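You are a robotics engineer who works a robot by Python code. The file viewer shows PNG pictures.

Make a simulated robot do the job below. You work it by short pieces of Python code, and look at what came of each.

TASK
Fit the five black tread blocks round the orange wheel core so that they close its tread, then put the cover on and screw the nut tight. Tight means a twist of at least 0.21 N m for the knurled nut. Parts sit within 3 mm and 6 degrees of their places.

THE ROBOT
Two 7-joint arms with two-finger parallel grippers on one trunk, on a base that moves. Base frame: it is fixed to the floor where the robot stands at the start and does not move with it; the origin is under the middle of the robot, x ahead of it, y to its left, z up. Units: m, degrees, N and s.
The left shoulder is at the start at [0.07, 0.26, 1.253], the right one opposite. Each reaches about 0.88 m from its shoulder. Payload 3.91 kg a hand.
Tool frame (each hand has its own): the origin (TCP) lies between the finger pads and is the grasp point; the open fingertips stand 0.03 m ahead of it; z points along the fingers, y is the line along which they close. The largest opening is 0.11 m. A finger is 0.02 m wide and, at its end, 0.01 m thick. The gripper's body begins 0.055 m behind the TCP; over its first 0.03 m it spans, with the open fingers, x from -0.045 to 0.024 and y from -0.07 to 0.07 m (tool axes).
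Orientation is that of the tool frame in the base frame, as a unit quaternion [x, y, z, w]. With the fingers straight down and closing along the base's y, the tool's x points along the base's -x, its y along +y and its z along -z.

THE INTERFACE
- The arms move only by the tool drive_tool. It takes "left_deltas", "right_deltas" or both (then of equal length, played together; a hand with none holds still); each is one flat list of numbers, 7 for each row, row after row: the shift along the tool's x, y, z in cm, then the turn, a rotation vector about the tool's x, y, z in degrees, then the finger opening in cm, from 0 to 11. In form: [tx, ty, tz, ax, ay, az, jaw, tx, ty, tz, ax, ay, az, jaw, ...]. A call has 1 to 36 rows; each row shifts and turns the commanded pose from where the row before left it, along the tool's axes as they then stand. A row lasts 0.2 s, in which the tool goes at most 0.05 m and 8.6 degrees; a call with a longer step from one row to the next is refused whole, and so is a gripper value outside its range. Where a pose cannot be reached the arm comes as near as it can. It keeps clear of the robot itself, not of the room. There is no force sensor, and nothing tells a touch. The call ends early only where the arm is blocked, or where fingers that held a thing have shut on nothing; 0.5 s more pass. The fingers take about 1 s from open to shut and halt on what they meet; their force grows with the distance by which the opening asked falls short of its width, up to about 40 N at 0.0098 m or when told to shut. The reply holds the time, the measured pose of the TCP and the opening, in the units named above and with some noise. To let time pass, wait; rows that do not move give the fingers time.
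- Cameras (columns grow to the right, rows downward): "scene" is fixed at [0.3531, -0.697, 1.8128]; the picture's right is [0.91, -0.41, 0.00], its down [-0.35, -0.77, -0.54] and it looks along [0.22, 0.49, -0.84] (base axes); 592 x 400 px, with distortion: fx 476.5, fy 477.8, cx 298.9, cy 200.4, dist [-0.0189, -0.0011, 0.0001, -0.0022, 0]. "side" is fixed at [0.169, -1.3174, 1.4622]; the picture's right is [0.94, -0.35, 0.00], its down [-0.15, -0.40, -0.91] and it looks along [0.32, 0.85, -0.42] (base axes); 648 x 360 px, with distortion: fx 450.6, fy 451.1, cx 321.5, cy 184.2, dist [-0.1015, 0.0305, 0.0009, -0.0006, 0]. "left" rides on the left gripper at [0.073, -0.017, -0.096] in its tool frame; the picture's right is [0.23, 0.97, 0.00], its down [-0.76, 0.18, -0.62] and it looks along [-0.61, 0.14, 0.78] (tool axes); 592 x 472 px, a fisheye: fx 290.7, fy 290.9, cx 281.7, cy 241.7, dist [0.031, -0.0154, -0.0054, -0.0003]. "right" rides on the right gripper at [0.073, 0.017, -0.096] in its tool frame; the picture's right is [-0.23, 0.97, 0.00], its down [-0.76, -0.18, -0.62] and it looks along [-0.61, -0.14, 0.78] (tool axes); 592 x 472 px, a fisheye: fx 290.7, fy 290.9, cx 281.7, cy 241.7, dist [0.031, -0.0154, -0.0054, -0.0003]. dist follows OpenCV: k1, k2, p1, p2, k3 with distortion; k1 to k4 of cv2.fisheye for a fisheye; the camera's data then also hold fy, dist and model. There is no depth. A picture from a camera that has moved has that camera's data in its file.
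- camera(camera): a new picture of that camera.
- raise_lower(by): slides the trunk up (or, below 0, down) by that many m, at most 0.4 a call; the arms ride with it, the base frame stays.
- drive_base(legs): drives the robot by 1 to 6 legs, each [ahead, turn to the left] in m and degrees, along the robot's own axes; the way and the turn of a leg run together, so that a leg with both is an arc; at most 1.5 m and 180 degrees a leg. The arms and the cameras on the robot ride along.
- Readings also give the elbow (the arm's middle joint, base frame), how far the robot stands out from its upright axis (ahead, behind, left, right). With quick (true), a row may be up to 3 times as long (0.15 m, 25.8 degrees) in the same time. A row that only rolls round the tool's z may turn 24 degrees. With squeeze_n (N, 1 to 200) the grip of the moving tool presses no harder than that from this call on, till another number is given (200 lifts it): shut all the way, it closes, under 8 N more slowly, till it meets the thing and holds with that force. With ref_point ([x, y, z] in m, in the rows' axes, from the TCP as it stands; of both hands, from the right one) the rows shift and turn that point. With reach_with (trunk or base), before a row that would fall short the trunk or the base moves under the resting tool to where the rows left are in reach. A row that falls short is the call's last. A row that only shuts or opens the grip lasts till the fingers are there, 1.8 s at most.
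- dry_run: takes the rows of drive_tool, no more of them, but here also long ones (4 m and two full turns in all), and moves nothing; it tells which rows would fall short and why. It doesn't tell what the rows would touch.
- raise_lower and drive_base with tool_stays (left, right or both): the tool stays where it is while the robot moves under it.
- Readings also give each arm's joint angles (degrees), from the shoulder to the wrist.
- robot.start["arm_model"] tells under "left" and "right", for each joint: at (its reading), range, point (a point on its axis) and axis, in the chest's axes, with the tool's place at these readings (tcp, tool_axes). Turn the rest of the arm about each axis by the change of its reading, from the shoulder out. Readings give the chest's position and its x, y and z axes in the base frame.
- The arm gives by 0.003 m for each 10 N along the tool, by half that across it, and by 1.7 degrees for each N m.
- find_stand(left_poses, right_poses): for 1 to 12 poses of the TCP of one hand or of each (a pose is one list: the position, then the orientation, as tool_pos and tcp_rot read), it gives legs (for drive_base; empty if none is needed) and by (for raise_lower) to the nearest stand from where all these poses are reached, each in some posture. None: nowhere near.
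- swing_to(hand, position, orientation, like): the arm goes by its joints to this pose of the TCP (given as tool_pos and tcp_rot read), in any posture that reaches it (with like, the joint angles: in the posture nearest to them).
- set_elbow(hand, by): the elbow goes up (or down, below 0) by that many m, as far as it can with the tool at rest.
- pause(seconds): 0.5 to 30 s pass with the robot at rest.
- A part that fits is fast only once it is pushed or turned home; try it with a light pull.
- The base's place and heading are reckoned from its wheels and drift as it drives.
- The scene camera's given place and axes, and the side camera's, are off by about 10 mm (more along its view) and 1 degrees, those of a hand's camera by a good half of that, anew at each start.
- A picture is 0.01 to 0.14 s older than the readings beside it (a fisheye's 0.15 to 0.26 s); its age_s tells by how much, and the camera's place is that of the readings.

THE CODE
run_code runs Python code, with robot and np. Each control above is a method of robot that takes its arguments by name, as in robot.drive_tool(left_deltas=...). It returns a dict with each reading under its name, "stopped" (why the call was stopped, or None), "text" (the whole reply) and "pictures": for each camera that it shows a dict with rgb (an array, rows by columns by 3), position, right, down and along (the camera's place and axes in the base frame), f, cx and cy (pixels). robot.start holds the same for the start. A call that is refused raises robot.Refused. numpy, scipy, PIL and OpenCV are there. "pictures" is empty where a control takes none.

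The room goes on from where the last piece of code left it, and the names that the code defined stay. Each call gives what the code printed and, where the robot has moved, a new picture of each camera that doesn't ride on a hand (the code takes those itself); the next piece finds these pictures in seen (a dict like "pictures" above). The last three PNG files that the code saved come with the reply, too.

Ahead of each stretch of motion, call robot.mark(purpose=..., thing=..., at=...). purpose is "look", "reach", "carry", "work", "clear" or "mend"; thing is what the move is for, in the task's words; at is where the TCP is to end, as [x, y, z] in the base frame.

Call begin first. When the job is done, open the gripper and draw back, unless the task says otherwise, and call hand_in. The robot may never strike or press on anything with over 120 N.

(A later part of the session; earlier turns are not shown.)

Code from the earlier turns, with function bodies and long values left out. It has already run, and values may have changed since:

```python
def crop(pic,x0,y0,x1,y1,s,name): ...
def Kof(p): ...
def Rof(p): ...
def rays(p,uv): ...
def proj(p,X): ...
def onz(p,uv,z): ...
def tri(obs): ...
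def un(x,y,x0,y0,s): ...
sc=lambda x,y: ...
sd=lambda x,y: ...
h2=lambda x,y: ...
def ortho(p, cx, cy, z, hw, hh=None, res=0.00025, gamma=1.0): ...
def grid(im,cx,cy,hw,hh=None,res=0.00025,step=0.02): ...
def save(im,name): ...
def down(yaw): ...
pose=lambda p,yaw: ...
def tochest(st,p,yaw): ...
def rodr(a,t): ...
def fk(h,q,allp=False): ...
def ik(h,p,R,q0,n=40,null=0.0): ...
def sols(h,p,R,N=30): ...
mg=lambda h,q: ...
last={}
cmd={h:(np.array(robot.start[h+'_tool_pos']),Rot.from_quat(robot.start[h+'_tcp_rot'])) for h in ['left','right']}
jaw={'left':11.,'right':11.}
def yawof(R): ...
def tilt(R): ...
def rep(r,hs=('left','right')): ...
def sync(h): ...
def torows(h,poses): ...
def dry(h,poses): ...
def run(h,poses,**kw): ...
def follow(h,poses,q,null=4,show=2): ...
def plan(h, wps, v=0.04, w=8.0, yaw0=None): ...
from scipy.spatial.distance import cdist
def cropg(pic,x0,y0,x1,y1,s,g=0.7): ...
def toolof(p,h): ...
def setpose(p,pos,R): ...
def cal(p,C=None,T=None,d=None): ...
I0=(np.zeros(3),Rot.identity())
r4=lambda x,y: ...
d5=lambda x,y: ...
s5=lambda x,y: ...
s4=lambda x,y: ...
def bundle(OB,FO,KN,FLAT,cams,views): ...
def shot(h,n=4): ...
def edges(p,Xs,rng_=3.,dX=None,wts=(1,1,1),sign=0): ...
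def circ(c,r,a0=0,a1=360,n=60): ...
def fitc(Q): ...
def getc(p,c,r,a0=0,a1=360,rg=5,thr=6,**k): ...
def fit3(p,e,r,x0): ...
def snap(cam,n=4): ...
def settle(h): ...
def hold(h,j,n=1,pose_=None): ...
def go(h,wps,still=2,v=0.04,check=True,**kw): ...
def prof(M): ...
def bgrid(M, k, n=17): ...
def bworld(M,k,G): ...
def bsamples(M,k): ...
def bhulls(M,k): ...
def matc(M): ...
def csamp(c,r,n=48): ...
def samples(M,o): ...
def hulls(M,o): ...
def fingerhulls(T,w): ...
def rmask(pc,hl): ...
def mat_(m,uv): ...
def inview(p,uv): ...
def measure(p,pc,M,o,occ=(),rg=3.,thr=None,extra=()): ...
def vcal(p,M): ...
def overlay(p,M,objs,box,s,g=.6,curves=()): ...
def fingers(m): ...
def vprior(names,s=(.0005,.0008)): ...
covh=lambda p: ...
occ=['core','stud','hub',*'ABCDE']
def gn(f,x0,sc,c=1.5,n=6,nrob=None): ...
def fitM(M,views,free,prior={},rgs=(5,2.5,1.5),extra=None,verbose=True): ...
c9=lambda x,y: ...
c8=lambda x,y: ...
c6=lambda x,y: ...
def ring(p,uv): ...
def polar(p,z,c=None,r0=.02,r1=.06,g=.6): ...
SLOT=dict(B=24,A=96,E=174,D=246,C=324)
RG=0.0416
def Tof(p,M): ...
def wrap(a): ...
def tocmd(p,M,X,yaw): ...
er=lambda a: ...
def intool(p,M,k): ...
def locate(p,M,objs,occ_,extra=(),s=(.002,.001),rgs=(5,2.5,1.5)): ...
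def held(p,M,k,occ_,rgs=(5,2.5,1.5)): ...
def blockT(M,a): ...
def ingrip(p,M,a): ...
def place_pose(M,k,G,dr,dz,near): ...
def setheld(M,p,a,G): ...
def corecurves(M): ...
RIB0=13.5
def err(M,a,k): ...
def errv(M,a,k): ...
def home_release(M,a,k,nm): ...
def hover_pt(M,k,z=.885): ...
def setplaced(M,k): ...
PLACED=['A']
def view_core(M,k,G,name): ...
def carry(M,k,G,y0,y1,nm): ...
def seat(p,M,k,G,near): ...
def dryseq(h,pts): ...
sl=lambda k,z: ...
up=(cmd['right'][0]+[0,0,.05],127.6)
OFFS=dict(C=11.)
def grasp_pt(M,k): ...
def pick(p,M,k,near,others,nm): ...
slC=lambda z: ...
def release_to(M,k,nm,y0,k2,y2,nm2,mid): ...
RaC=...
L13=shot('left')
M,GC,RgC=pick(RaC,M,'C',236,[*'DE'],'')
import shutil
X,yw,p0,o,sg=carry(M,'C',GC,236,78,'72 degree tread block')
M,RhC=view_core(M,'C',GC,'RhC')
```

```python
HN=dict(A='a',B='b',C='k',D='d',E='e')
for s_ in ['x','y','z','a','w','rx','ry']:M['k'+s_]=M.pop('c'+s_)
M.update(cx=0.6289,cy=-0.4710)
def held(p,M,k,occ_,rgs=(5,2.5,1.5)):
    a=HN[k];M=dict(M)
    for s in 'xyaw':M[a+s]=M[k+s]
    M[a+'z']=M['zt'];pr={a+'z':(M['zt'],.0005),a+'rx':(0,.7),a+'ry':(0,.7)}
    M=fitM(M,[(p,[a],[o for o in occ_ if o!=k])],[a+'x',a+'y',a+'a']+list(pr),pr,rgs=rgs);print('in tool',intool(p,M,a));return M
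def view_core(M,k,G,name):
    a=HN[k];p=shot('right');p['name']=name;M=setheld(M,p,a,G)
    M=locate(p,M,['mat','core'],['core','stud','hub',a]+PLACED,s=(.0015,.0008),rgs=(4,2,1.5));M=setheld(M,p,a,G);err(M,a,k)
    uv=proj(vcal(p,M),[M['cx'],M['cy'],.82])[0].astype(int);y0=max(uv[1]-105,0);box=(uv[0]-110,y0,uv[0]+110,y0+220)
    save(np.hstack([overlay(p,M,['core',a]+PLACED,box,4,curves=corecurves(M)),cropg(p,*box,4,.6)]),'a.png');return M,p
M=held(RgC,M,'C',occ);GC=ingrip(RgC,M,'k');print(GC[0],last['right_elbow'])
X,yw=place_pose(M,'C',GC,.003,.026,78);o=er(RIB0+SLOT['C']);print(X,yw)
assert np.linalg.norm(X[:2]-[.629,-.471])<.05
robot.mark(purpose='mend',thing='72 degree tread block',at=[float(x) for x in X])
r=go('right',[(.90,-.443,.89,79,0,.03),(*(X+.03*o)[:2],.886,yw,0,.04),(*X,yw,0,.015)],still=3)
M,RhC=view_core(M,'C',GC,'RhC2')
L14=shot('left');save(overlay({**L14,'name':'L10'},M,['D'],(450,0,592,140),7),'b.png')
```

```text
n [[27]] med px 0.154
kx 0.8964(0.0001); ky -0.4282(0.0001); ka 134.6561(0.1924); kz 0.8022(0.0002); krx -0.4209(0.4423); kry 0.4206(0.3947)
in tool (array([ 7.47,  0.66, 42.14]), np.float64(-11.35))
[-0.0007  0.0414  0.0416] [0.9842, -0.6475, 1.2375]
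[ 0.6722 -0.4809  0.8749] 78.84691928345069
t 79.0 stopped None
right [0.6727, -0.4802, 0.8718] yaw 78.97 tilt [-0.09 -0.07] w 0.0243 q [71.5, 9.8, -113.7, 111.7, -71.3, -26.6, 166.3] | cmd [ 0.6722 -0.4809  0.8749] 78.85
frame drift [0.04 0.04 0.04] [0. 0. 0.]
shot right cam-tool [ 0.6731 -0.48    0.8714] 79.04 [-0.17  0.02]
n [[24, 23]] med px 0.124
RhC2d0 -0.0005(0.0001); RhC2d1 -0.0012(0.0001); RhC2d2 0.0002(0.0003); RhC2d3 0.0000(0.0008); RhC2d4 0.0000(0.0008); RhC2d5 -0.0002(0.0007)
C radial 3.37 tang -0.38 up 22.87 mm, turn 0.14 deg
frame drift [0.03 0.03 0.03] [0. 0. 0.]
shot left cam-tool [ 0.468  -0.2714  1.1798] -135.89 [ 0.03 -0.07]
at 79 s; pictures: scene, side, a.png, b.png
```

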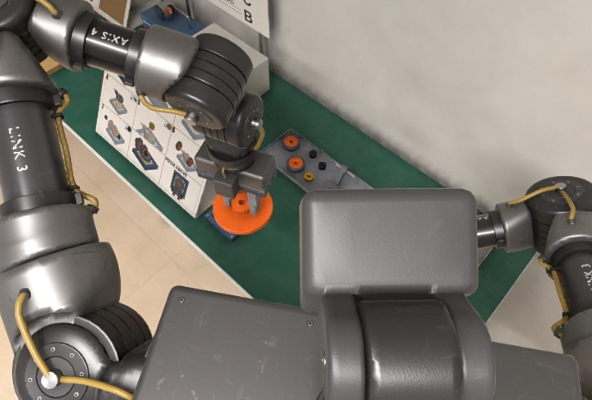

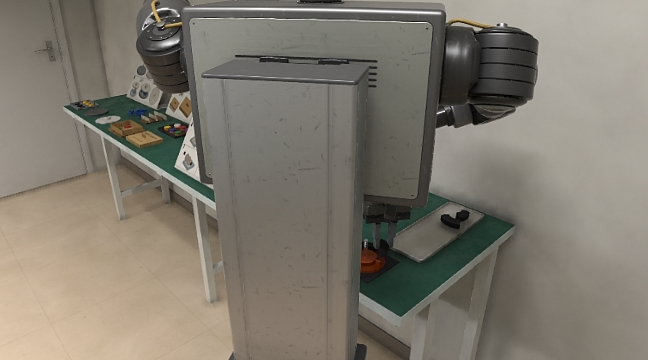

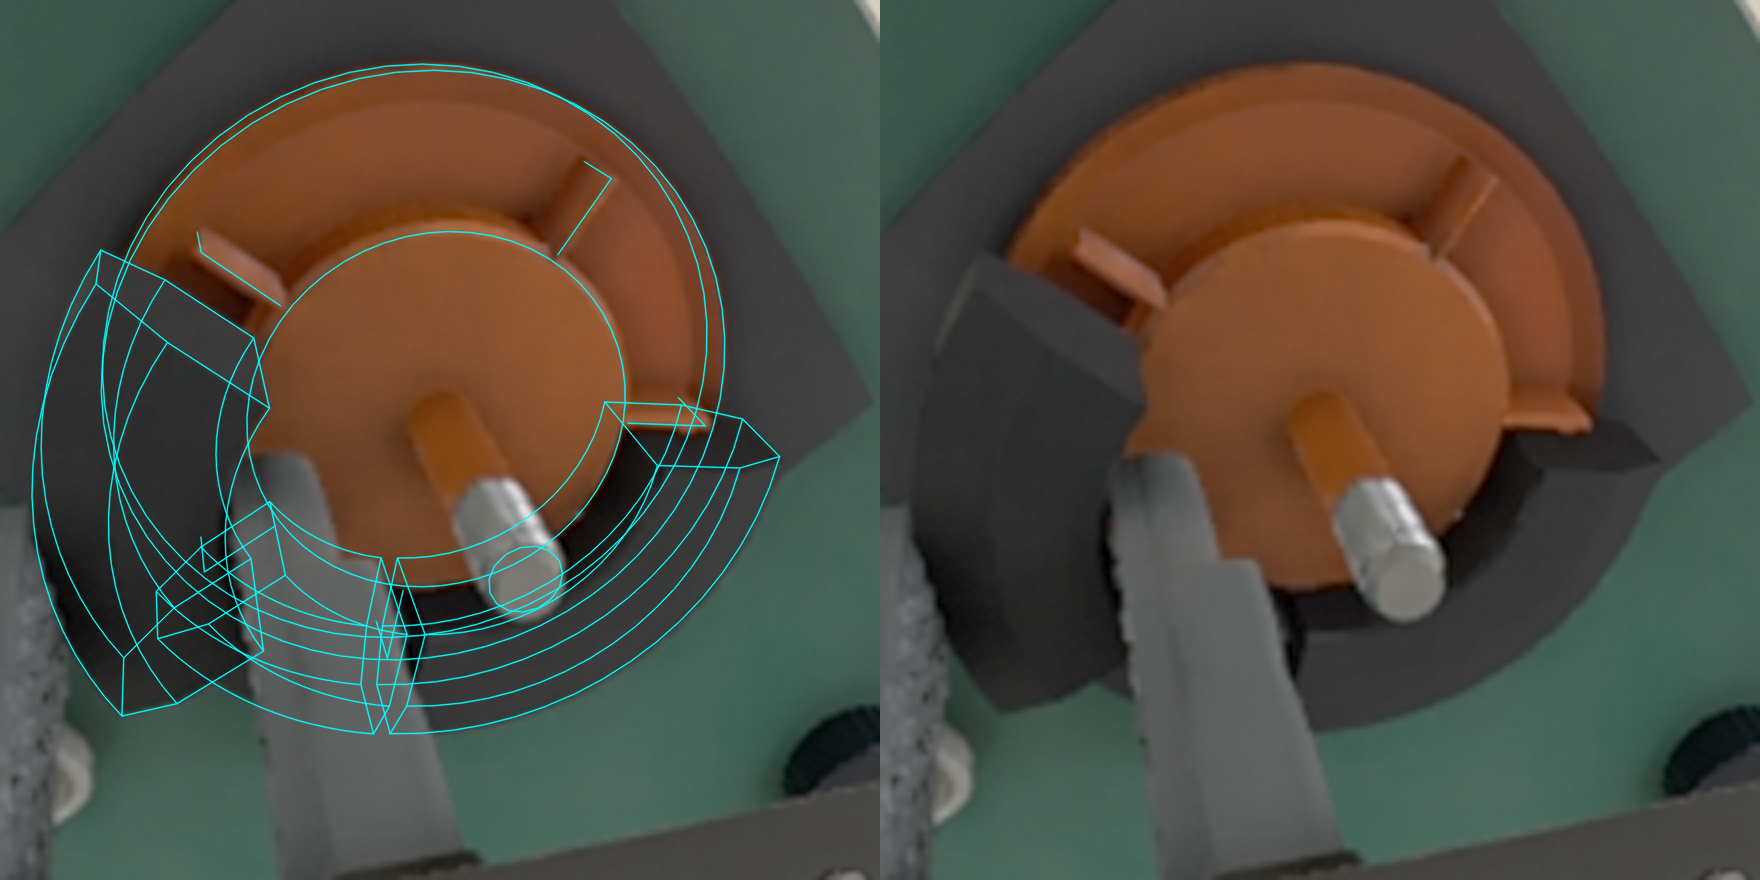

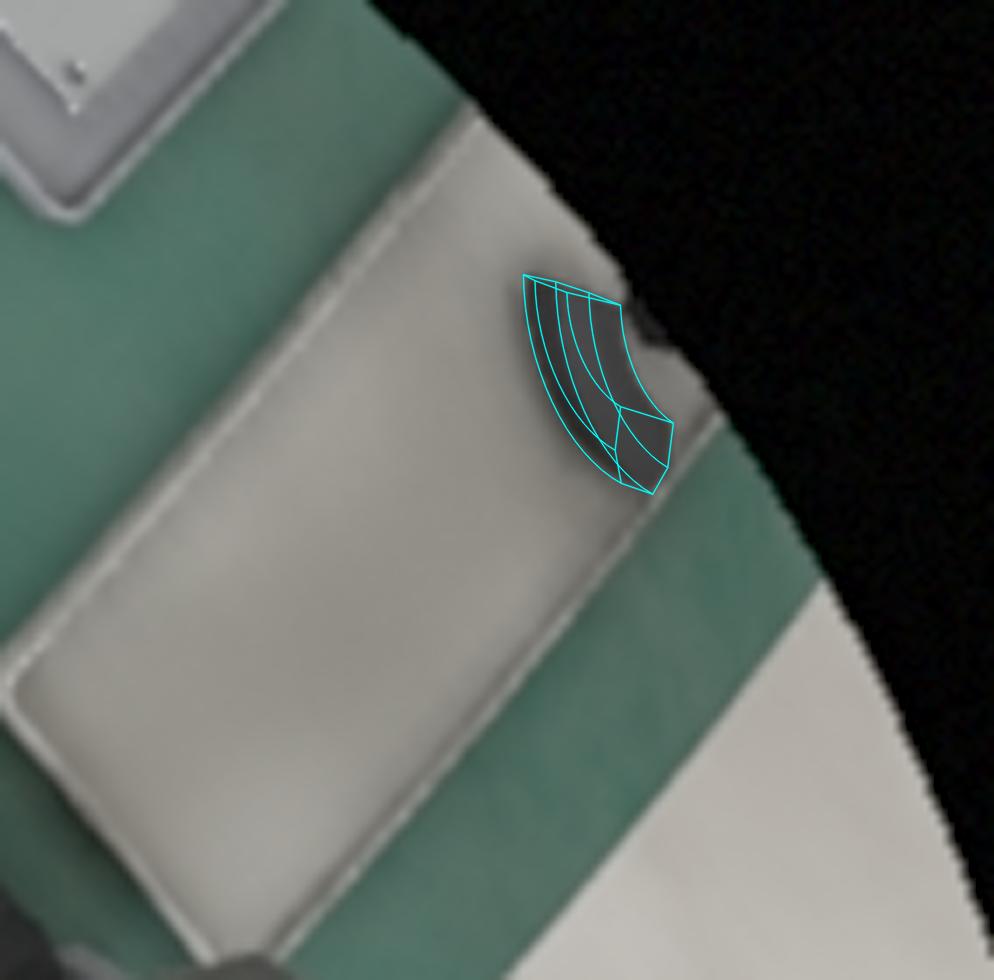

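```python
def seat(p,M,k,G,near):
    w_=[];zf=max(.0004,.043-(G[0]+G[1].apply([RG,0,0]))[2])
    for dr,dz,v in [(.0028,.019,.005),(.002,.013,.006),(.001,.005,.004),(-.0003,zf,.003)]:
        X,yw=tocmd(p,M,*place_pose(M,k,G,dr,dz,near));w_.append((*X,yw,0,v));assert np.linalg.norm(X-cmd['right'][0])<.035
    return go('right',w_,still=2)
print(last['chest position'])
robot.mark(purpose='carry',thing='72 degree tread block',at=[float(x) for x in place_pose(M,'C',GC,0,0,78)[0]])
r=seat(RhC,M,'C',GC,78);print(r['chest axes'][2],r['chest position'])
M,RsC=view_core(M,'C',GC,'RsC')
```

```text
[0.4002, -0.7051, 1.3433]
t 80.9 stopped None
right [0.6688, -0.4791, 0.8516] yaw 78.97 tilt [-0.02 -0.16] w 0.0243 q [69.1, 9.2, -114.4, 108.0, -69.7, -28.0, 163.2] | cmd [ 0.6688 -0.4791  0.8529] 78.70
[0.0002, 0.0002, 1.0] [0.4004, -0.7052, 1.3433]
frame drift [0.06 0.04 0.06] [0. 0. 0.]
shot right cam-tool [ 0.6703 -0.4779  0.8524] 79.07 [ 0.11 -0.11]
n [[23, 22]] med px 0.149
RsCd0 -0.0004(0.0001); RsCd1 -0.0012(0.0001); RsCd2 -0.0004(0.0002); RsCd3 0.0002(0.0008); RsCd4 0.0001(0.0008); RsCd5 -0.0004(0.0007)
C radial -0.17 tang -0.15 up 2.69 mm, turn 0.15 deg
at 81 s; pictures: scene, side, a.png
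```

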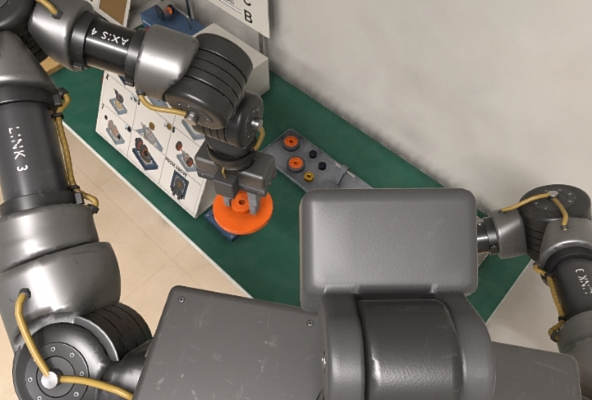

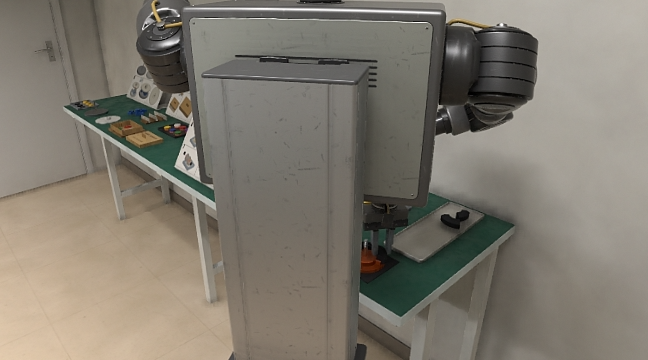

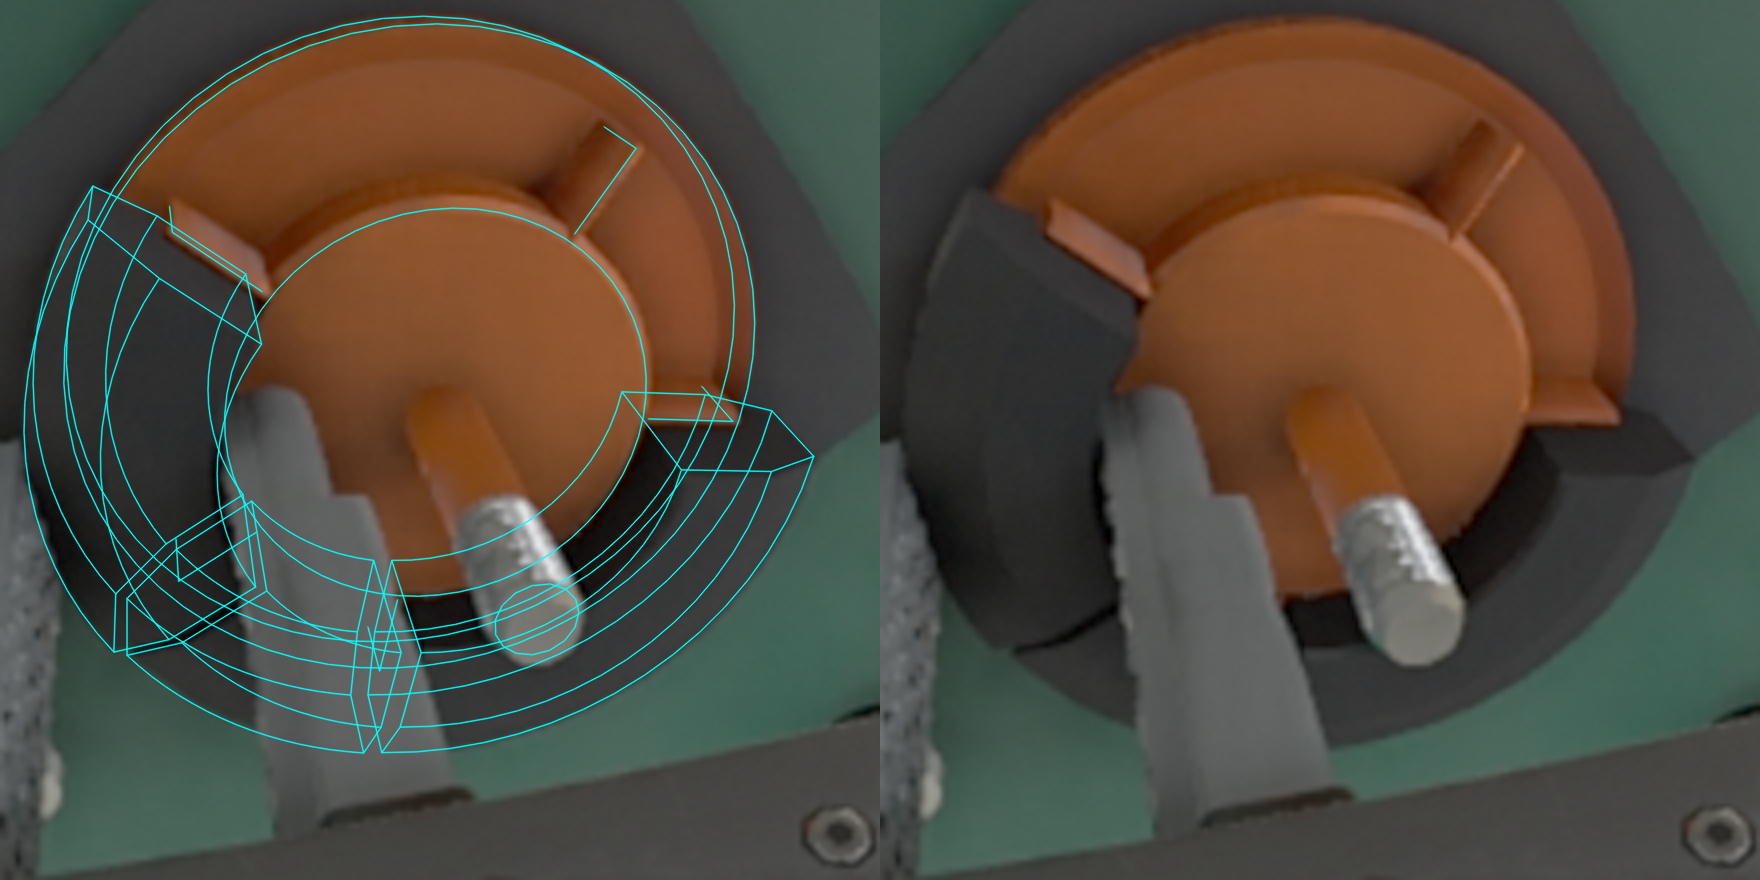

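```python
X=cmd['right'][0]-[0,0,.0024];r=run('right',[(X,cmd['right'][1],0)]*2)
OFFS['E']=3.
M,RaE=release_to(M,'C','72 degree tread block',78.7,'E',18.2,'60 degree tread block',[(.70,-.475,.895,74,3.7,.025),(.93,-.412,.90,29,3.7)])
L15=shot('left');save(cropg(L15,370,90,470,190,8,.6),'b.png')
```

```text
t 81.4 stopped None
right [0.6699, -0.4769, 0.851] yaw 78.97 tilt [-0.09 -0.07] w 0.0243 q [69.0, 9.4, -114.4, 107.7, -69.3, -28.0, 162.7] | cmd [ 0.6688 -0.4791  0.8505] 78.70
t 82.0 stopped None
right [0.6698, -0.4767, 0.851] yaw 78.97 tilt [-0.16  0.02] w 0.0331 q [69.0, 9.4, -114.3, 107.7, -69.3, -28.0, 162.6] | cmd [ 0.6688 -0.4791  0.8505] 78.70
t 85.3 stopped None
right [0.9957, -0.3919, 0.8788] yaw 18.30 tilt [-0.11 -0.02] w 0.0377 q [75.5, 24.7, -105.9, 57.8, -64.5, 0.1, 160.7] | cmd [ 0.9961 -0.3939  0.88  ] 18.20
frame drift [0.05 0.05 0.07] [0. 0. 0.]
shot right cam-tool [ 0.9958 -0.3921  0.8776] 18.40 [ 0.08 -0.05]
n [[43, 46]] med px 0.202
RaEd0 -0.0009(0.0001); RaEd1 -0.0011(0.0001); RaEd2 0.0009(0.0001); RaEd3 0.0000(0.0008); RaEd4 -0.0007(0.0008); RaEd5 -0.0002(0.0006)
[ 0.9948 -0.3931  0.8791] (array([ 1.28, -1.06, 76.55]), np.float64(-3.1))
frame drift [0.03 0.04 0.03] [0. 0. 0.]
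shot left cam-tool [ 0.4681 -0.2713  1.1798] -135.89 [ 0.03 -0.08]
at 85 s; pictures: scene, side, a.png, b.png
```

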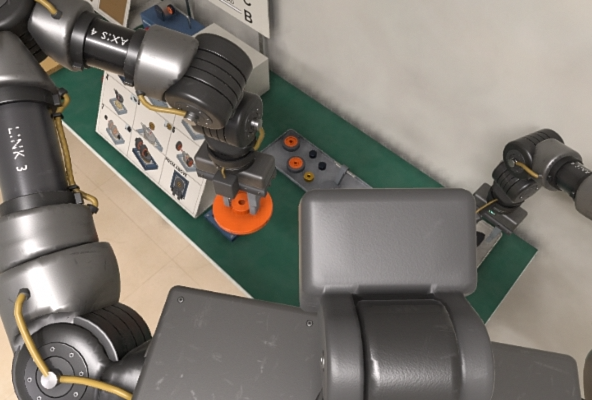

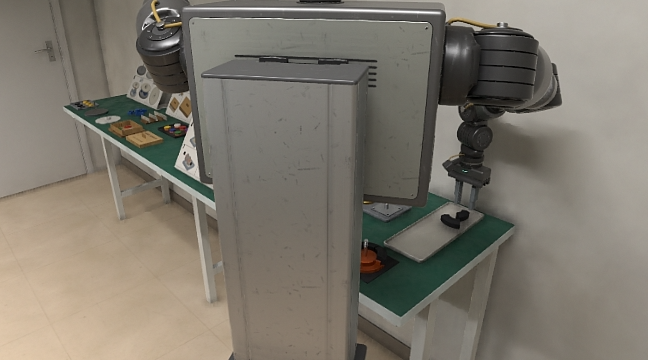

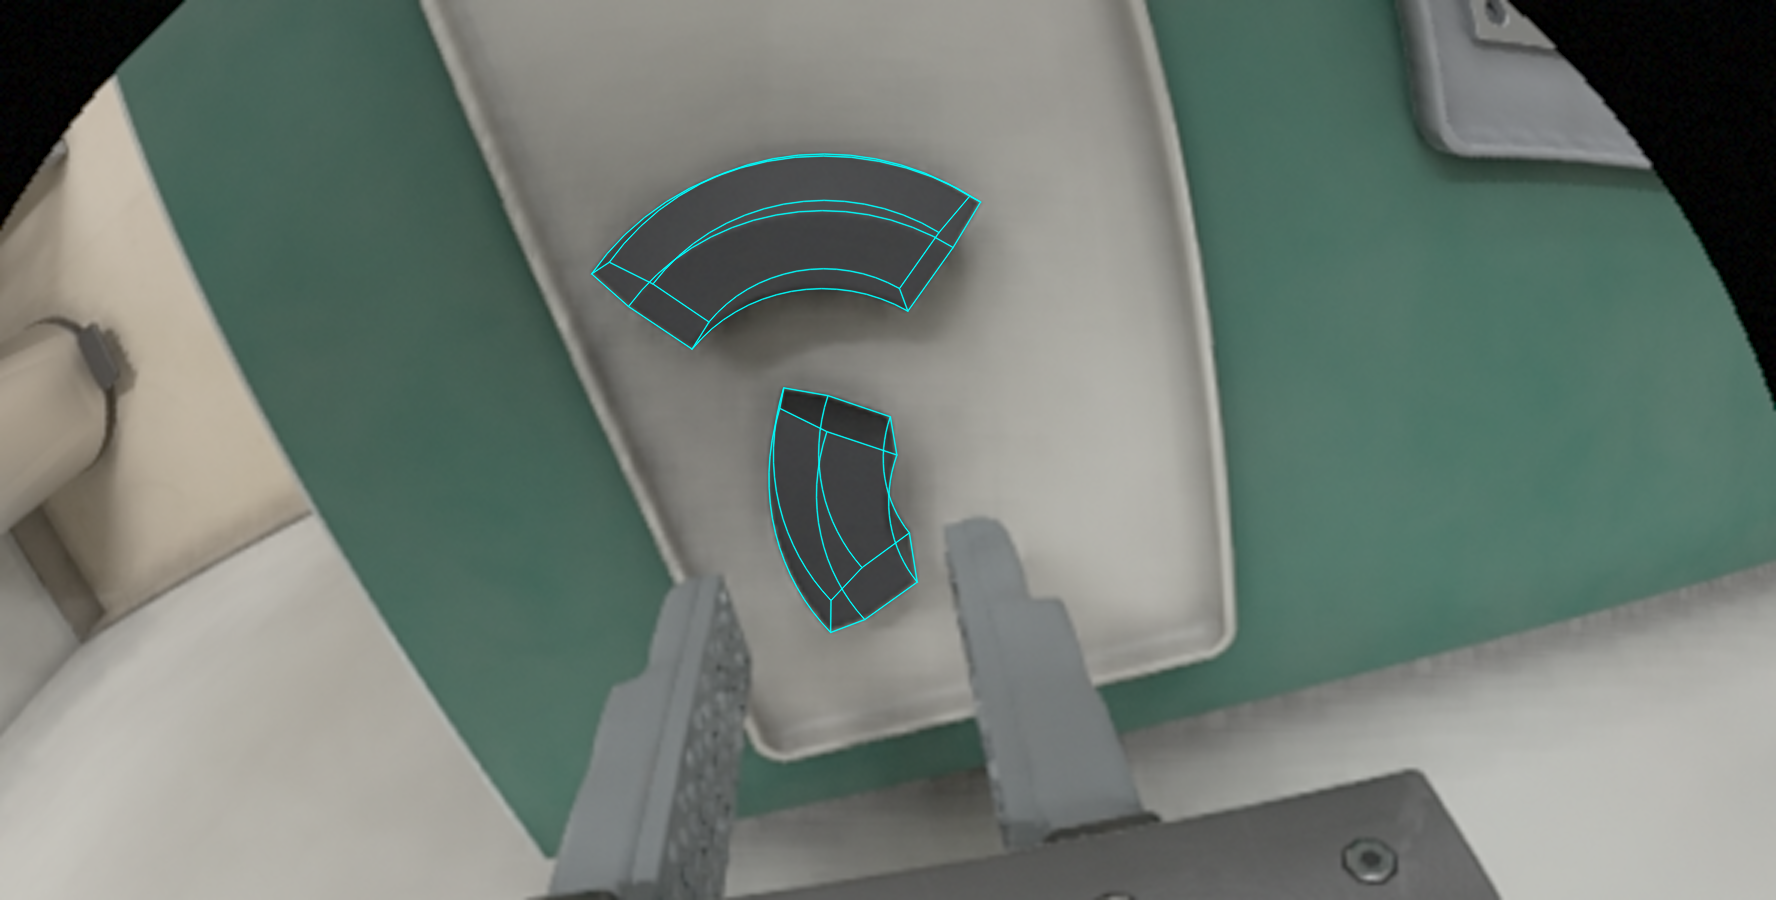

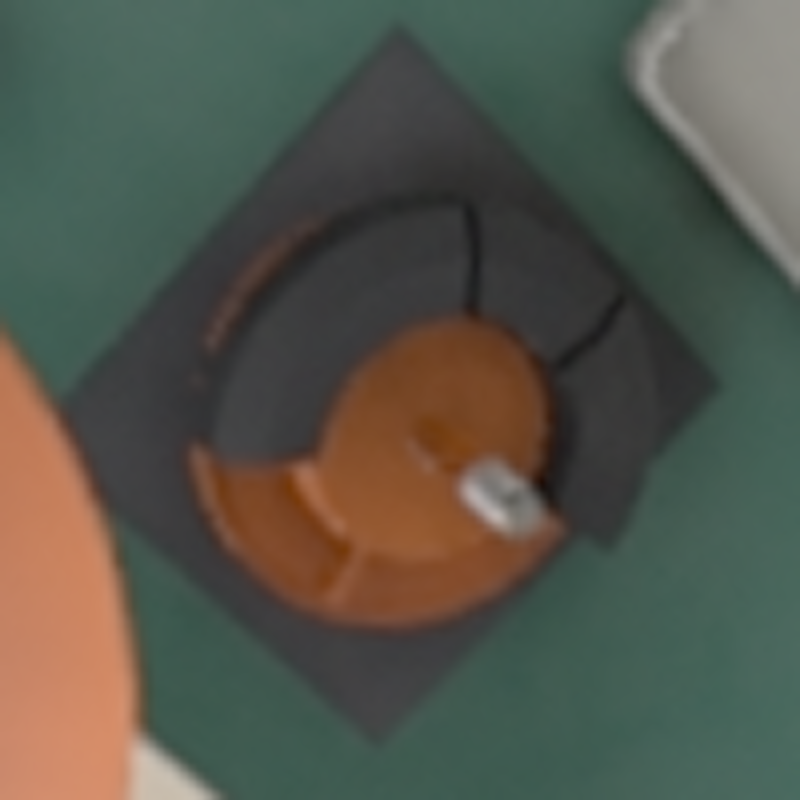

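```python
M,GE,RgE=pick(RaE,M,'E',18,['D'],'');print(GE[0]);shutil.copy('a.png','b.png')
assert 0.023<last['right_width']<0.0255
X,yw,p0,o,sg=carry(M,'E',GE,18,280,'60 degree tread block');print(X,yw)
assert np.linalg.norm(X[:2]-[.629,-.471])<.05
ps=plan('right',[(p0[0]-.002,p0[1],.876,29,0,.025),(.90,-.43,.91,85,0),(.66,-.495,.925,215,0),(*(X+.012*o)[:2],.912,yw-20,0,.03),(*X,yw,0,.018)],w=8.3)
t=robot.dry_run(right_deltas=torows('right',ps[:36]))['text'];print(len(ps),t)
Bp=GE[0]+GE[1].apply(bgrid(M,'E').reshape(-1,3));Bp=np.r_[Bp,np.concatenate(fingerhulls(I0,.0245))];St=np.array([[M['cx'],M['cy'],z] for z in np.arange(.82,.866,.003)])
cl=min(cdist(p+R.apply(Bp),St).min() for p,R,j in ps);print('stud clearance',cl)
assert 'every row' in t and cl>.015
r=run('right',ps);r=robot.pause(seconds=0.6);rep(r,['right'])
M,RhE=view_core(M,'E',GE,'RhE')
```

```text
t 86.6 stopped None
right [0.9964, -0.393, 0.8449] yaw 18.30 tilt [-0.11 -0.02] w 0.0377 q [70.5, 22.4, -102.3, 49.8, -63.4, -1.4, 154.6] | cmd [ 0.9962 -0.3945  0.8455] 18.24
frame drift [0.05] [0. 0. 0.]
shot right cam-tool [ 0.9974 -0.3924  0.8429] 18.48 [ 0.17 -0.  ]
n [[43]] med px 0.102
RpEd0 -0.0009(0.0001); RpEd1 -0.0019(0.0000); RpEd2 0.0026(0.0002); RpEd3 0.0000(0.0005); RpEd4 -0.0000(0.0005); RpEd5 -0.0001(0.0005)
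before closing [-0.3245  0.6843  1.7258]
t 88.0 stopped None
right [0.9963, -0.3933, 0.8445] yaw 18.53 tilt [-0.09 -0.13] w 0.0244 q [70.5, 22.4, -102.3, 49.7, -63.4, -1.4, 154.5] | cmd [ 0.9962 -0.3945  0.8455] 18.24
frame drift [0.08 0.08 0.09] [0. 0. 0.]
shot right cam-tool [ 0.9973 -0.3927  0.8425] 18.50 [ 0.18 -0.08]
n [[45]] med px 0.152
RgEd0 -0.0006(0.0000); RgEd1 -0.0009(0.0001); RgEd2 0.0001(0.0002); RgEd3 -0.0001(0.0010); RgEd4 -0.0002(0.0010); RgEd5 0.0009(0.0009)
n [[24]] med px 0.124
ex 0.9838(0.0002); ey -0.3545(0.0001); ea 283.8422(0.2526); ez 0.8027(0.0002); erx -0.4661(0.5706); ery -0.0492(0.4203)
in tool (array([ 2.77, -0.11, 40.84]), np.float64(-4.72))
[-0.0007  0.0413  0.0408]
[ 0.5854 -0.4795  0.8736] 282.22095101405955
33 every row is in reach
stud clearance 0.01738226142238368
t 95.1 stopped None
right [0.5882, -0.4785, 0.8728] yaw -77.50 tilt [-0.04  0.32] w 0.0243 q [76.4, -7.7, -124.3, 110.9, -63.7, -24.0, -21.3] | cmd [ 0.5854 -0.4795  0.8736] -77.78
t 95.7 stopped None
right [0.5883, -0.4785, 0.8728] yaw -77.50 tilt [-0.04  0.32] w 0.0243 q [76.4, -7.7, -124.3, 110.9, -63.7, -24.0, -21.2] | cmd [ 0.5854 -0.4795  0.8736] -77.78
frame drift [0.04 0.05 0.04] [0. 0. 0.]
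shot right cam-tool [ 0.5866 -0.4784  0.8724] -77.65 [-0.12  0.16]
n [[26, 2]] med px 0.113
RhEd0 -0.0005(0.0001); RhEd1 -0.0000(0.0001); RhEd2 -0.0009(0.0002); RhEd3 -0.0003(0.0008); RhEd4 -0.0000(0.0008); RhEd5 -0.0004(0.0007)
E radial 1.32 tang -0.94 up 24.02 mm, turn 0.19 deg
at 96 s; pictures: scene, side, b.png, a.png
```

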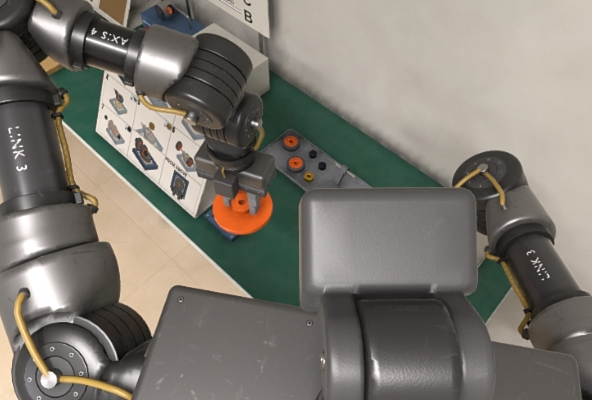

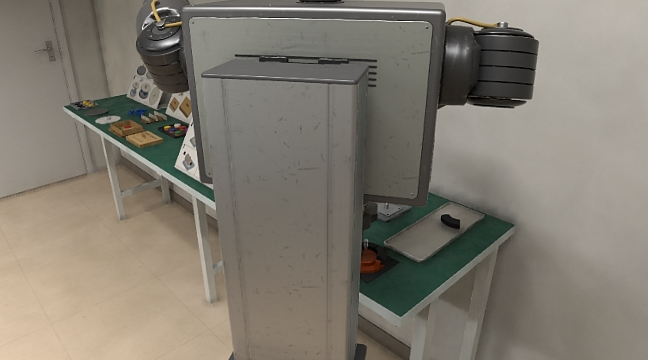

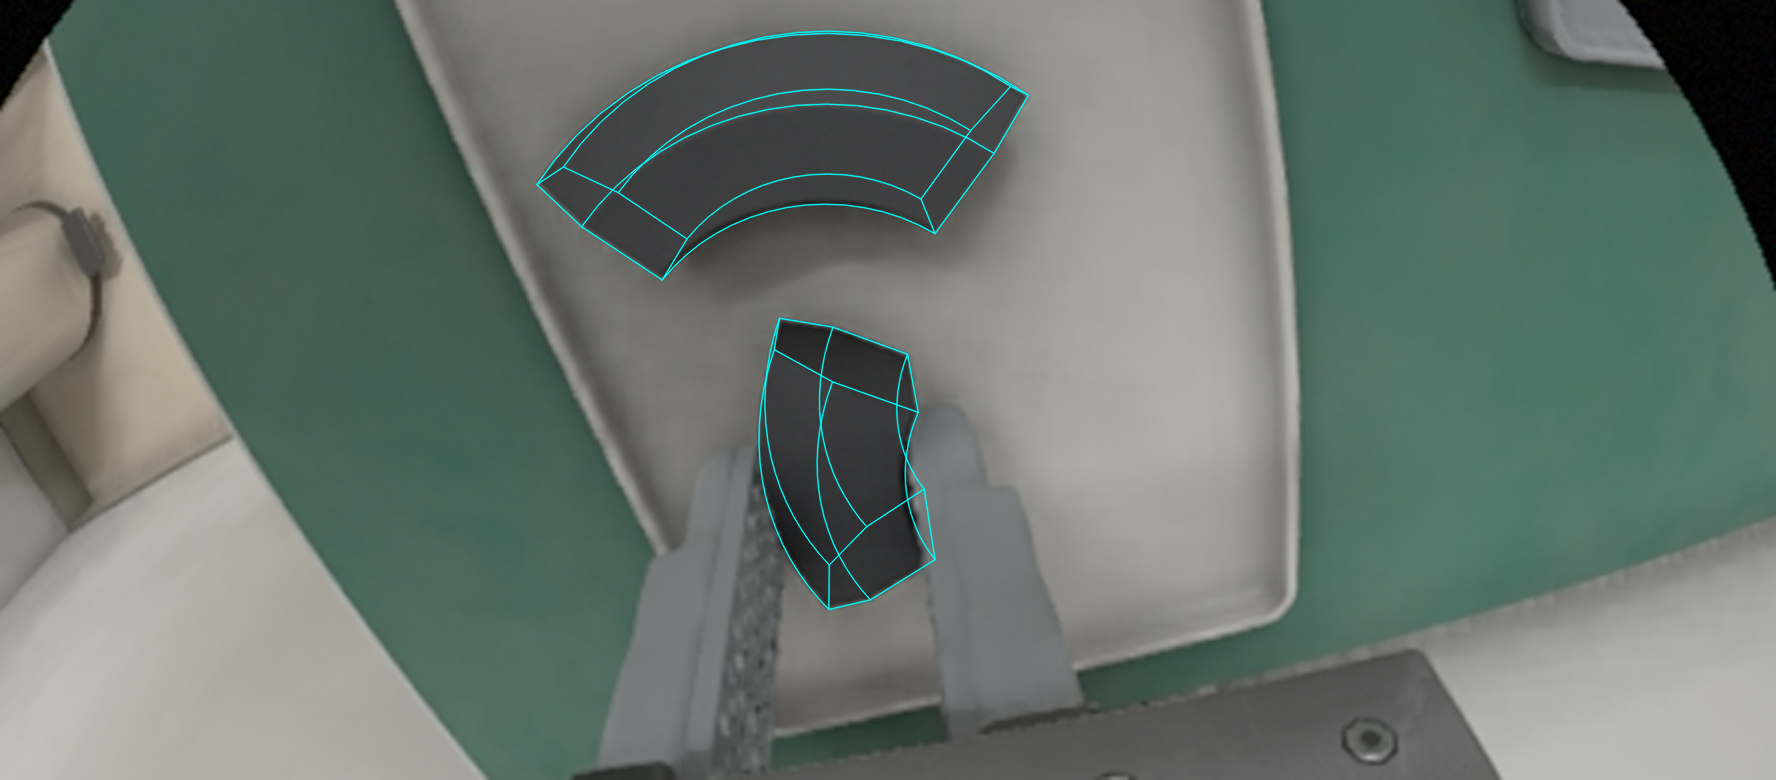

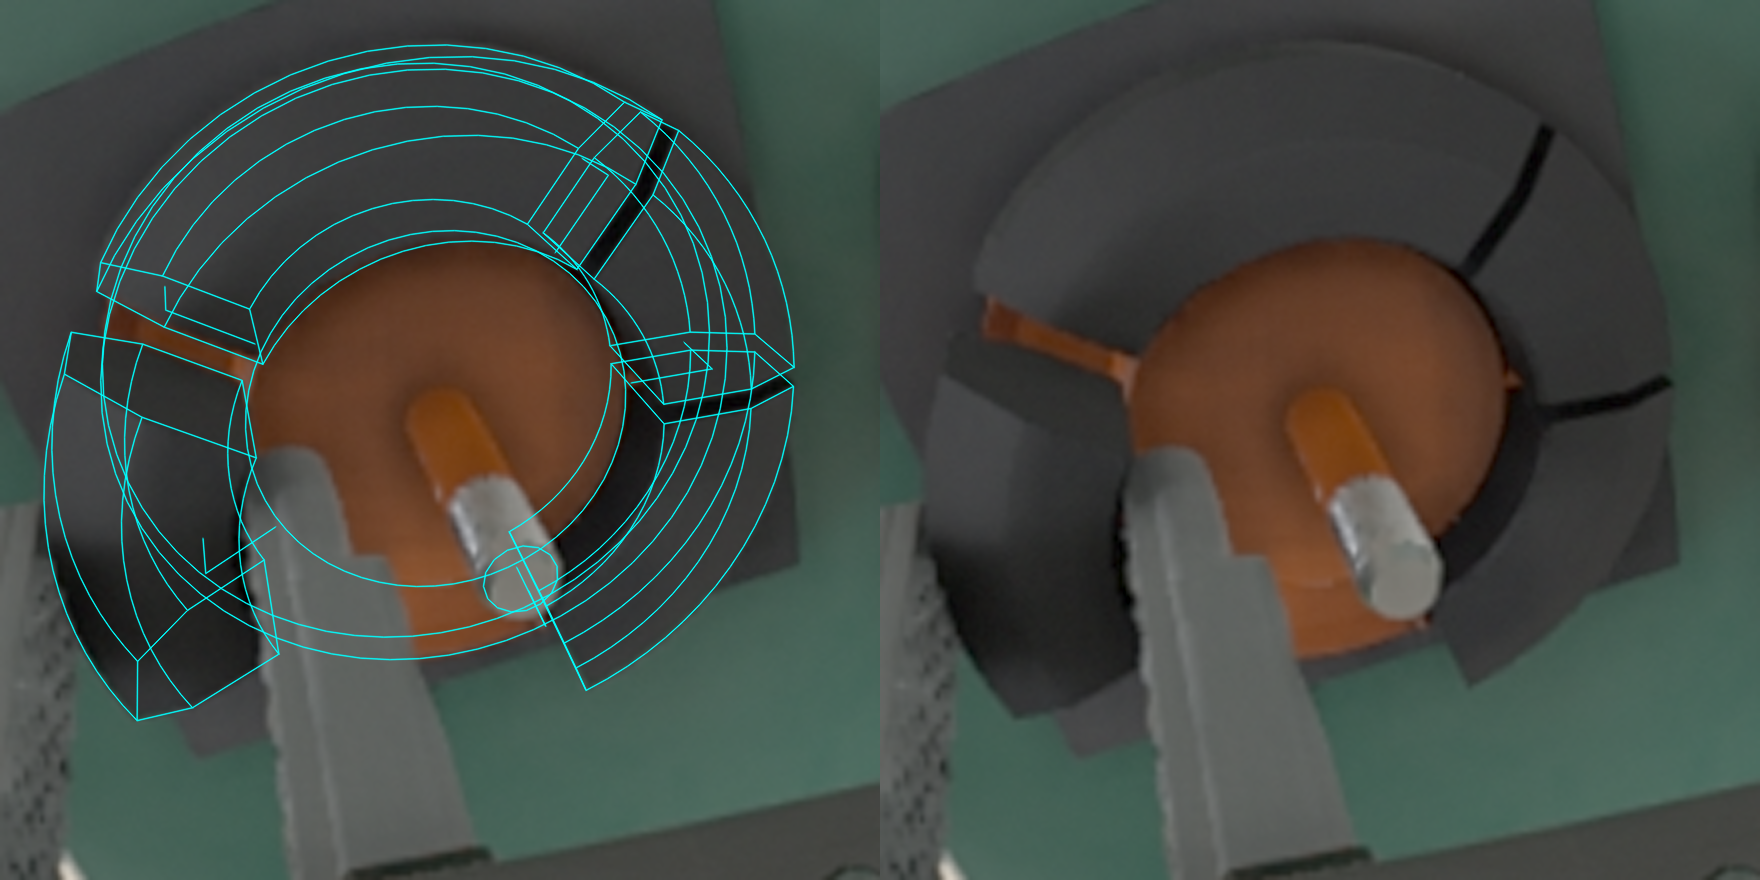

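```python
r=seat(RhE,M,'E',GE,282);print(r['chest axes'][2])
M,RsE=view_core(M,'E',GE,'RsE')
```

```text
t 97.5 stopped None
right [0.5868, -0.4794, 0.8506] yaw -77.66 tilt [0.07 0.09] w 0.0243 q [73.8, -7.5, -125.9, 107.7, -62.0, -25.4, -24.3] | cmd [ 0.5871 -0.48    0.8518] -77.96
[-0.0001, 0.0003, 1.0]
frame drift [0.03 0.05 0.04] [0. 0. 0.]
shot right cam-tool [ 0.5877 -0.4796  0.85  ] -77.60 [0.01 0.17]
n [[26, 2]] med px 0.109
RsEd0 -0.0006(0.0001); RsEd1 0.0003(0.0001); RsEd2 -0.0003(0.0001); RsEd3 -0.0002(0.0008); RsEd4 -0.0000(0.0008); RsEd5 0.0000(0.0006)
E radial 1.68 tang -0.24 up 2.32 mm, turn 0.15 deg
at 98 s; pictures: scene, side, a.png
```

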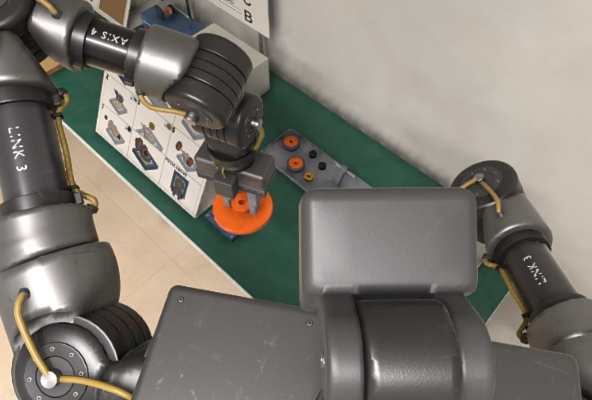

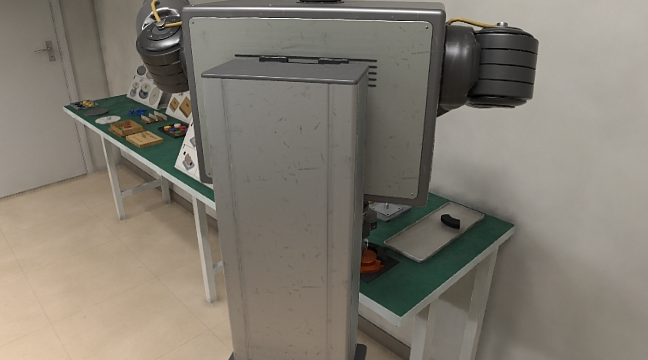

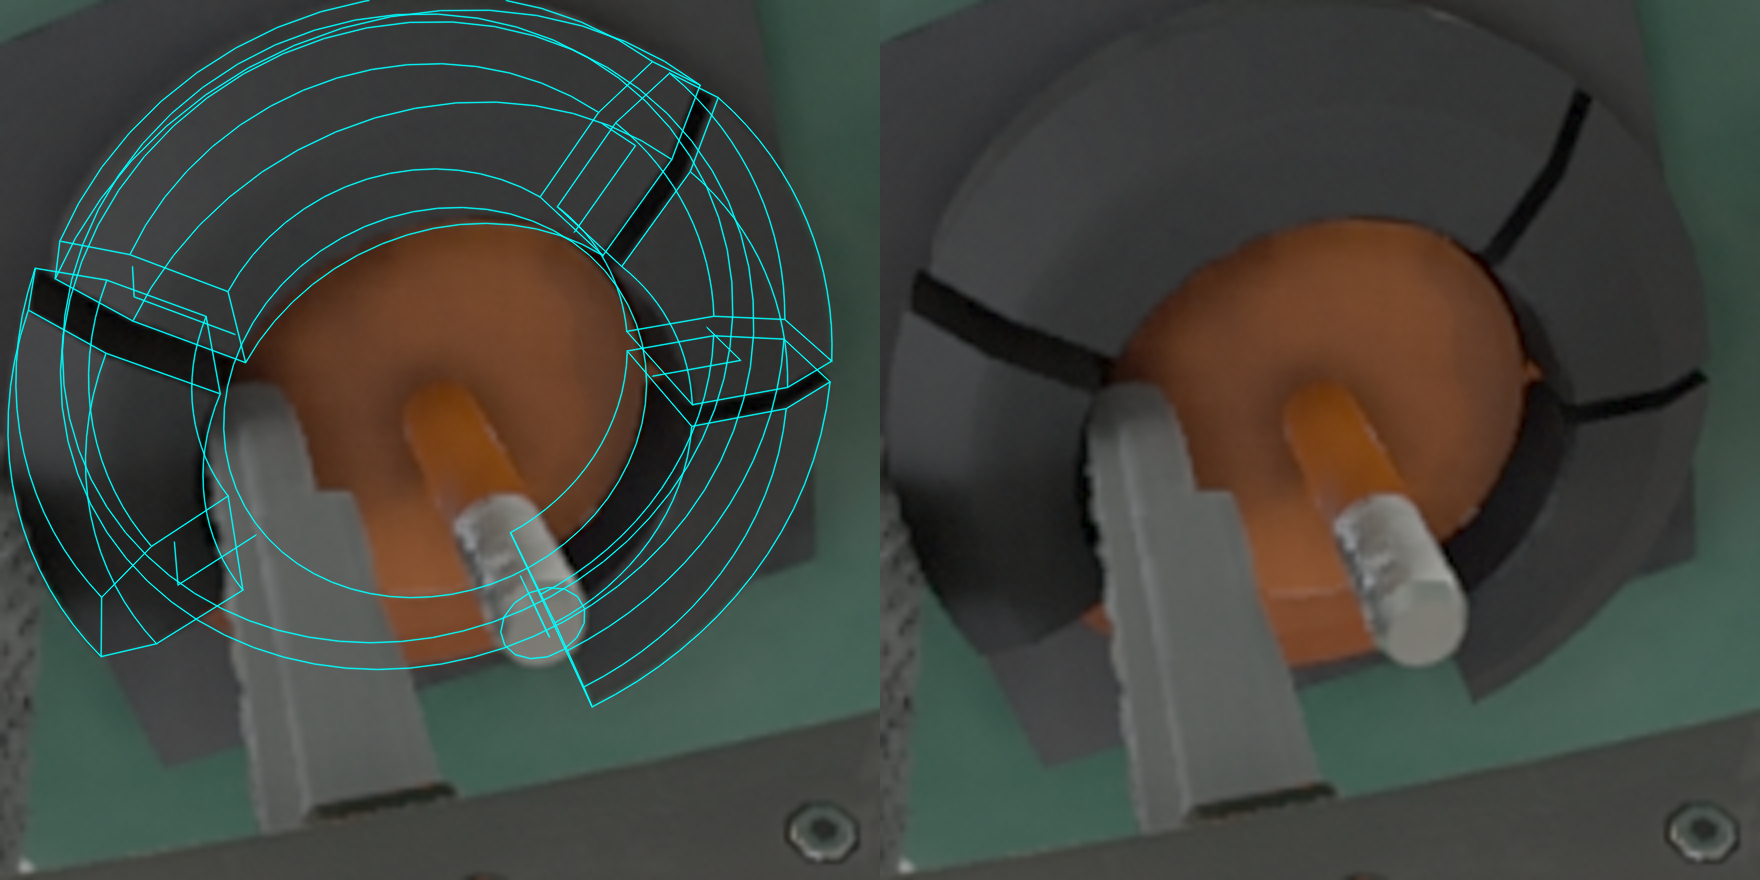

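```python
X=cmd['right'][0]-.0021*er(RIB0+SLOT['E']);robot.mark(purpose='work',thing='60 degree tread block',at=[float(x) for x in X])
r=run('right',[(X,cmd['right'][1],0)]*2)
M,RaD=release_to(M,'E','60 degree tread block',282.1,'D',284.5,'84 degree tread block',[(X[0],X[1],.90,282.1,3.5,.025),(.625,-.475,.922,282.5,3.7,.03),(.89,-.417,.91,284,3.7)])
L16=shot('left');save(np.hstack([cropg(L16,370,90,470,190,8,.6),overlay({**L16,'name':'L10'},M,['E'],(370,90,470,190),8)]),'b.png')
```

```text
t 98.0 stopped None
right [0.5897, -0.4773, 0.8509] yaw -77.66 tilt [0.07 0.09] w 0.0243 q [73.9, -7.3, -125.8, 107.6, -61.9, -25.2, -24.6] | cmd [ 0.5891 -0.4798  0.8518] -77.96
t 98.8 stopped None
right [0.5891, -0.4788, 0.8504] yaw -77.98 tilt [-0.18  0.14] w 0.0334 q [73.9, -7.1, -125.8, 107.6, -61.9, -25.2, -24.5] | cmd [ 0.5891 -0.4798  0.8518] -77.96
t 102.5 stopped None
right [0.9358, -0.4084, 0.8782] yaw -75.14 tilt [0.16 0.02] w 0.0362 q [83.7, 23.8, -125.1, 77.7, -51.9, 1.7, -84.4] | cmd [ 0.9367 -0.4089  0.88  ] -75.50
frame drift [0.03 0.03 0.03] [0. 0. 0.]
shot right cam-tool [ 0.9369 -0.4078  0.8776] -75.20 [0.16 0.04]
n [[43]] med px 0.137
RaDd0 -0.0006(0.0001); RaDd1 0.0004(0.0001); RaDd2 -0.0001(0.0003); RaDd3 -0.0001(0.0008); RaDd4 0.0000(0.0008); RaDd5 0.0003(0.0008)
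[ 0.9357 -0.4076  0.8777] (array([-1.41,  0.5 , 75.22]), np.float64(-0.34))
frame drift [0.04 0.03 0.03] [0. 0. 0.]
shot left cam-tool [ 0.4681 -0.2713  1.1797] -135.89 [ 0.02 -0.08]
at 103 s; pictures: scene, side, a.png, b.png
```

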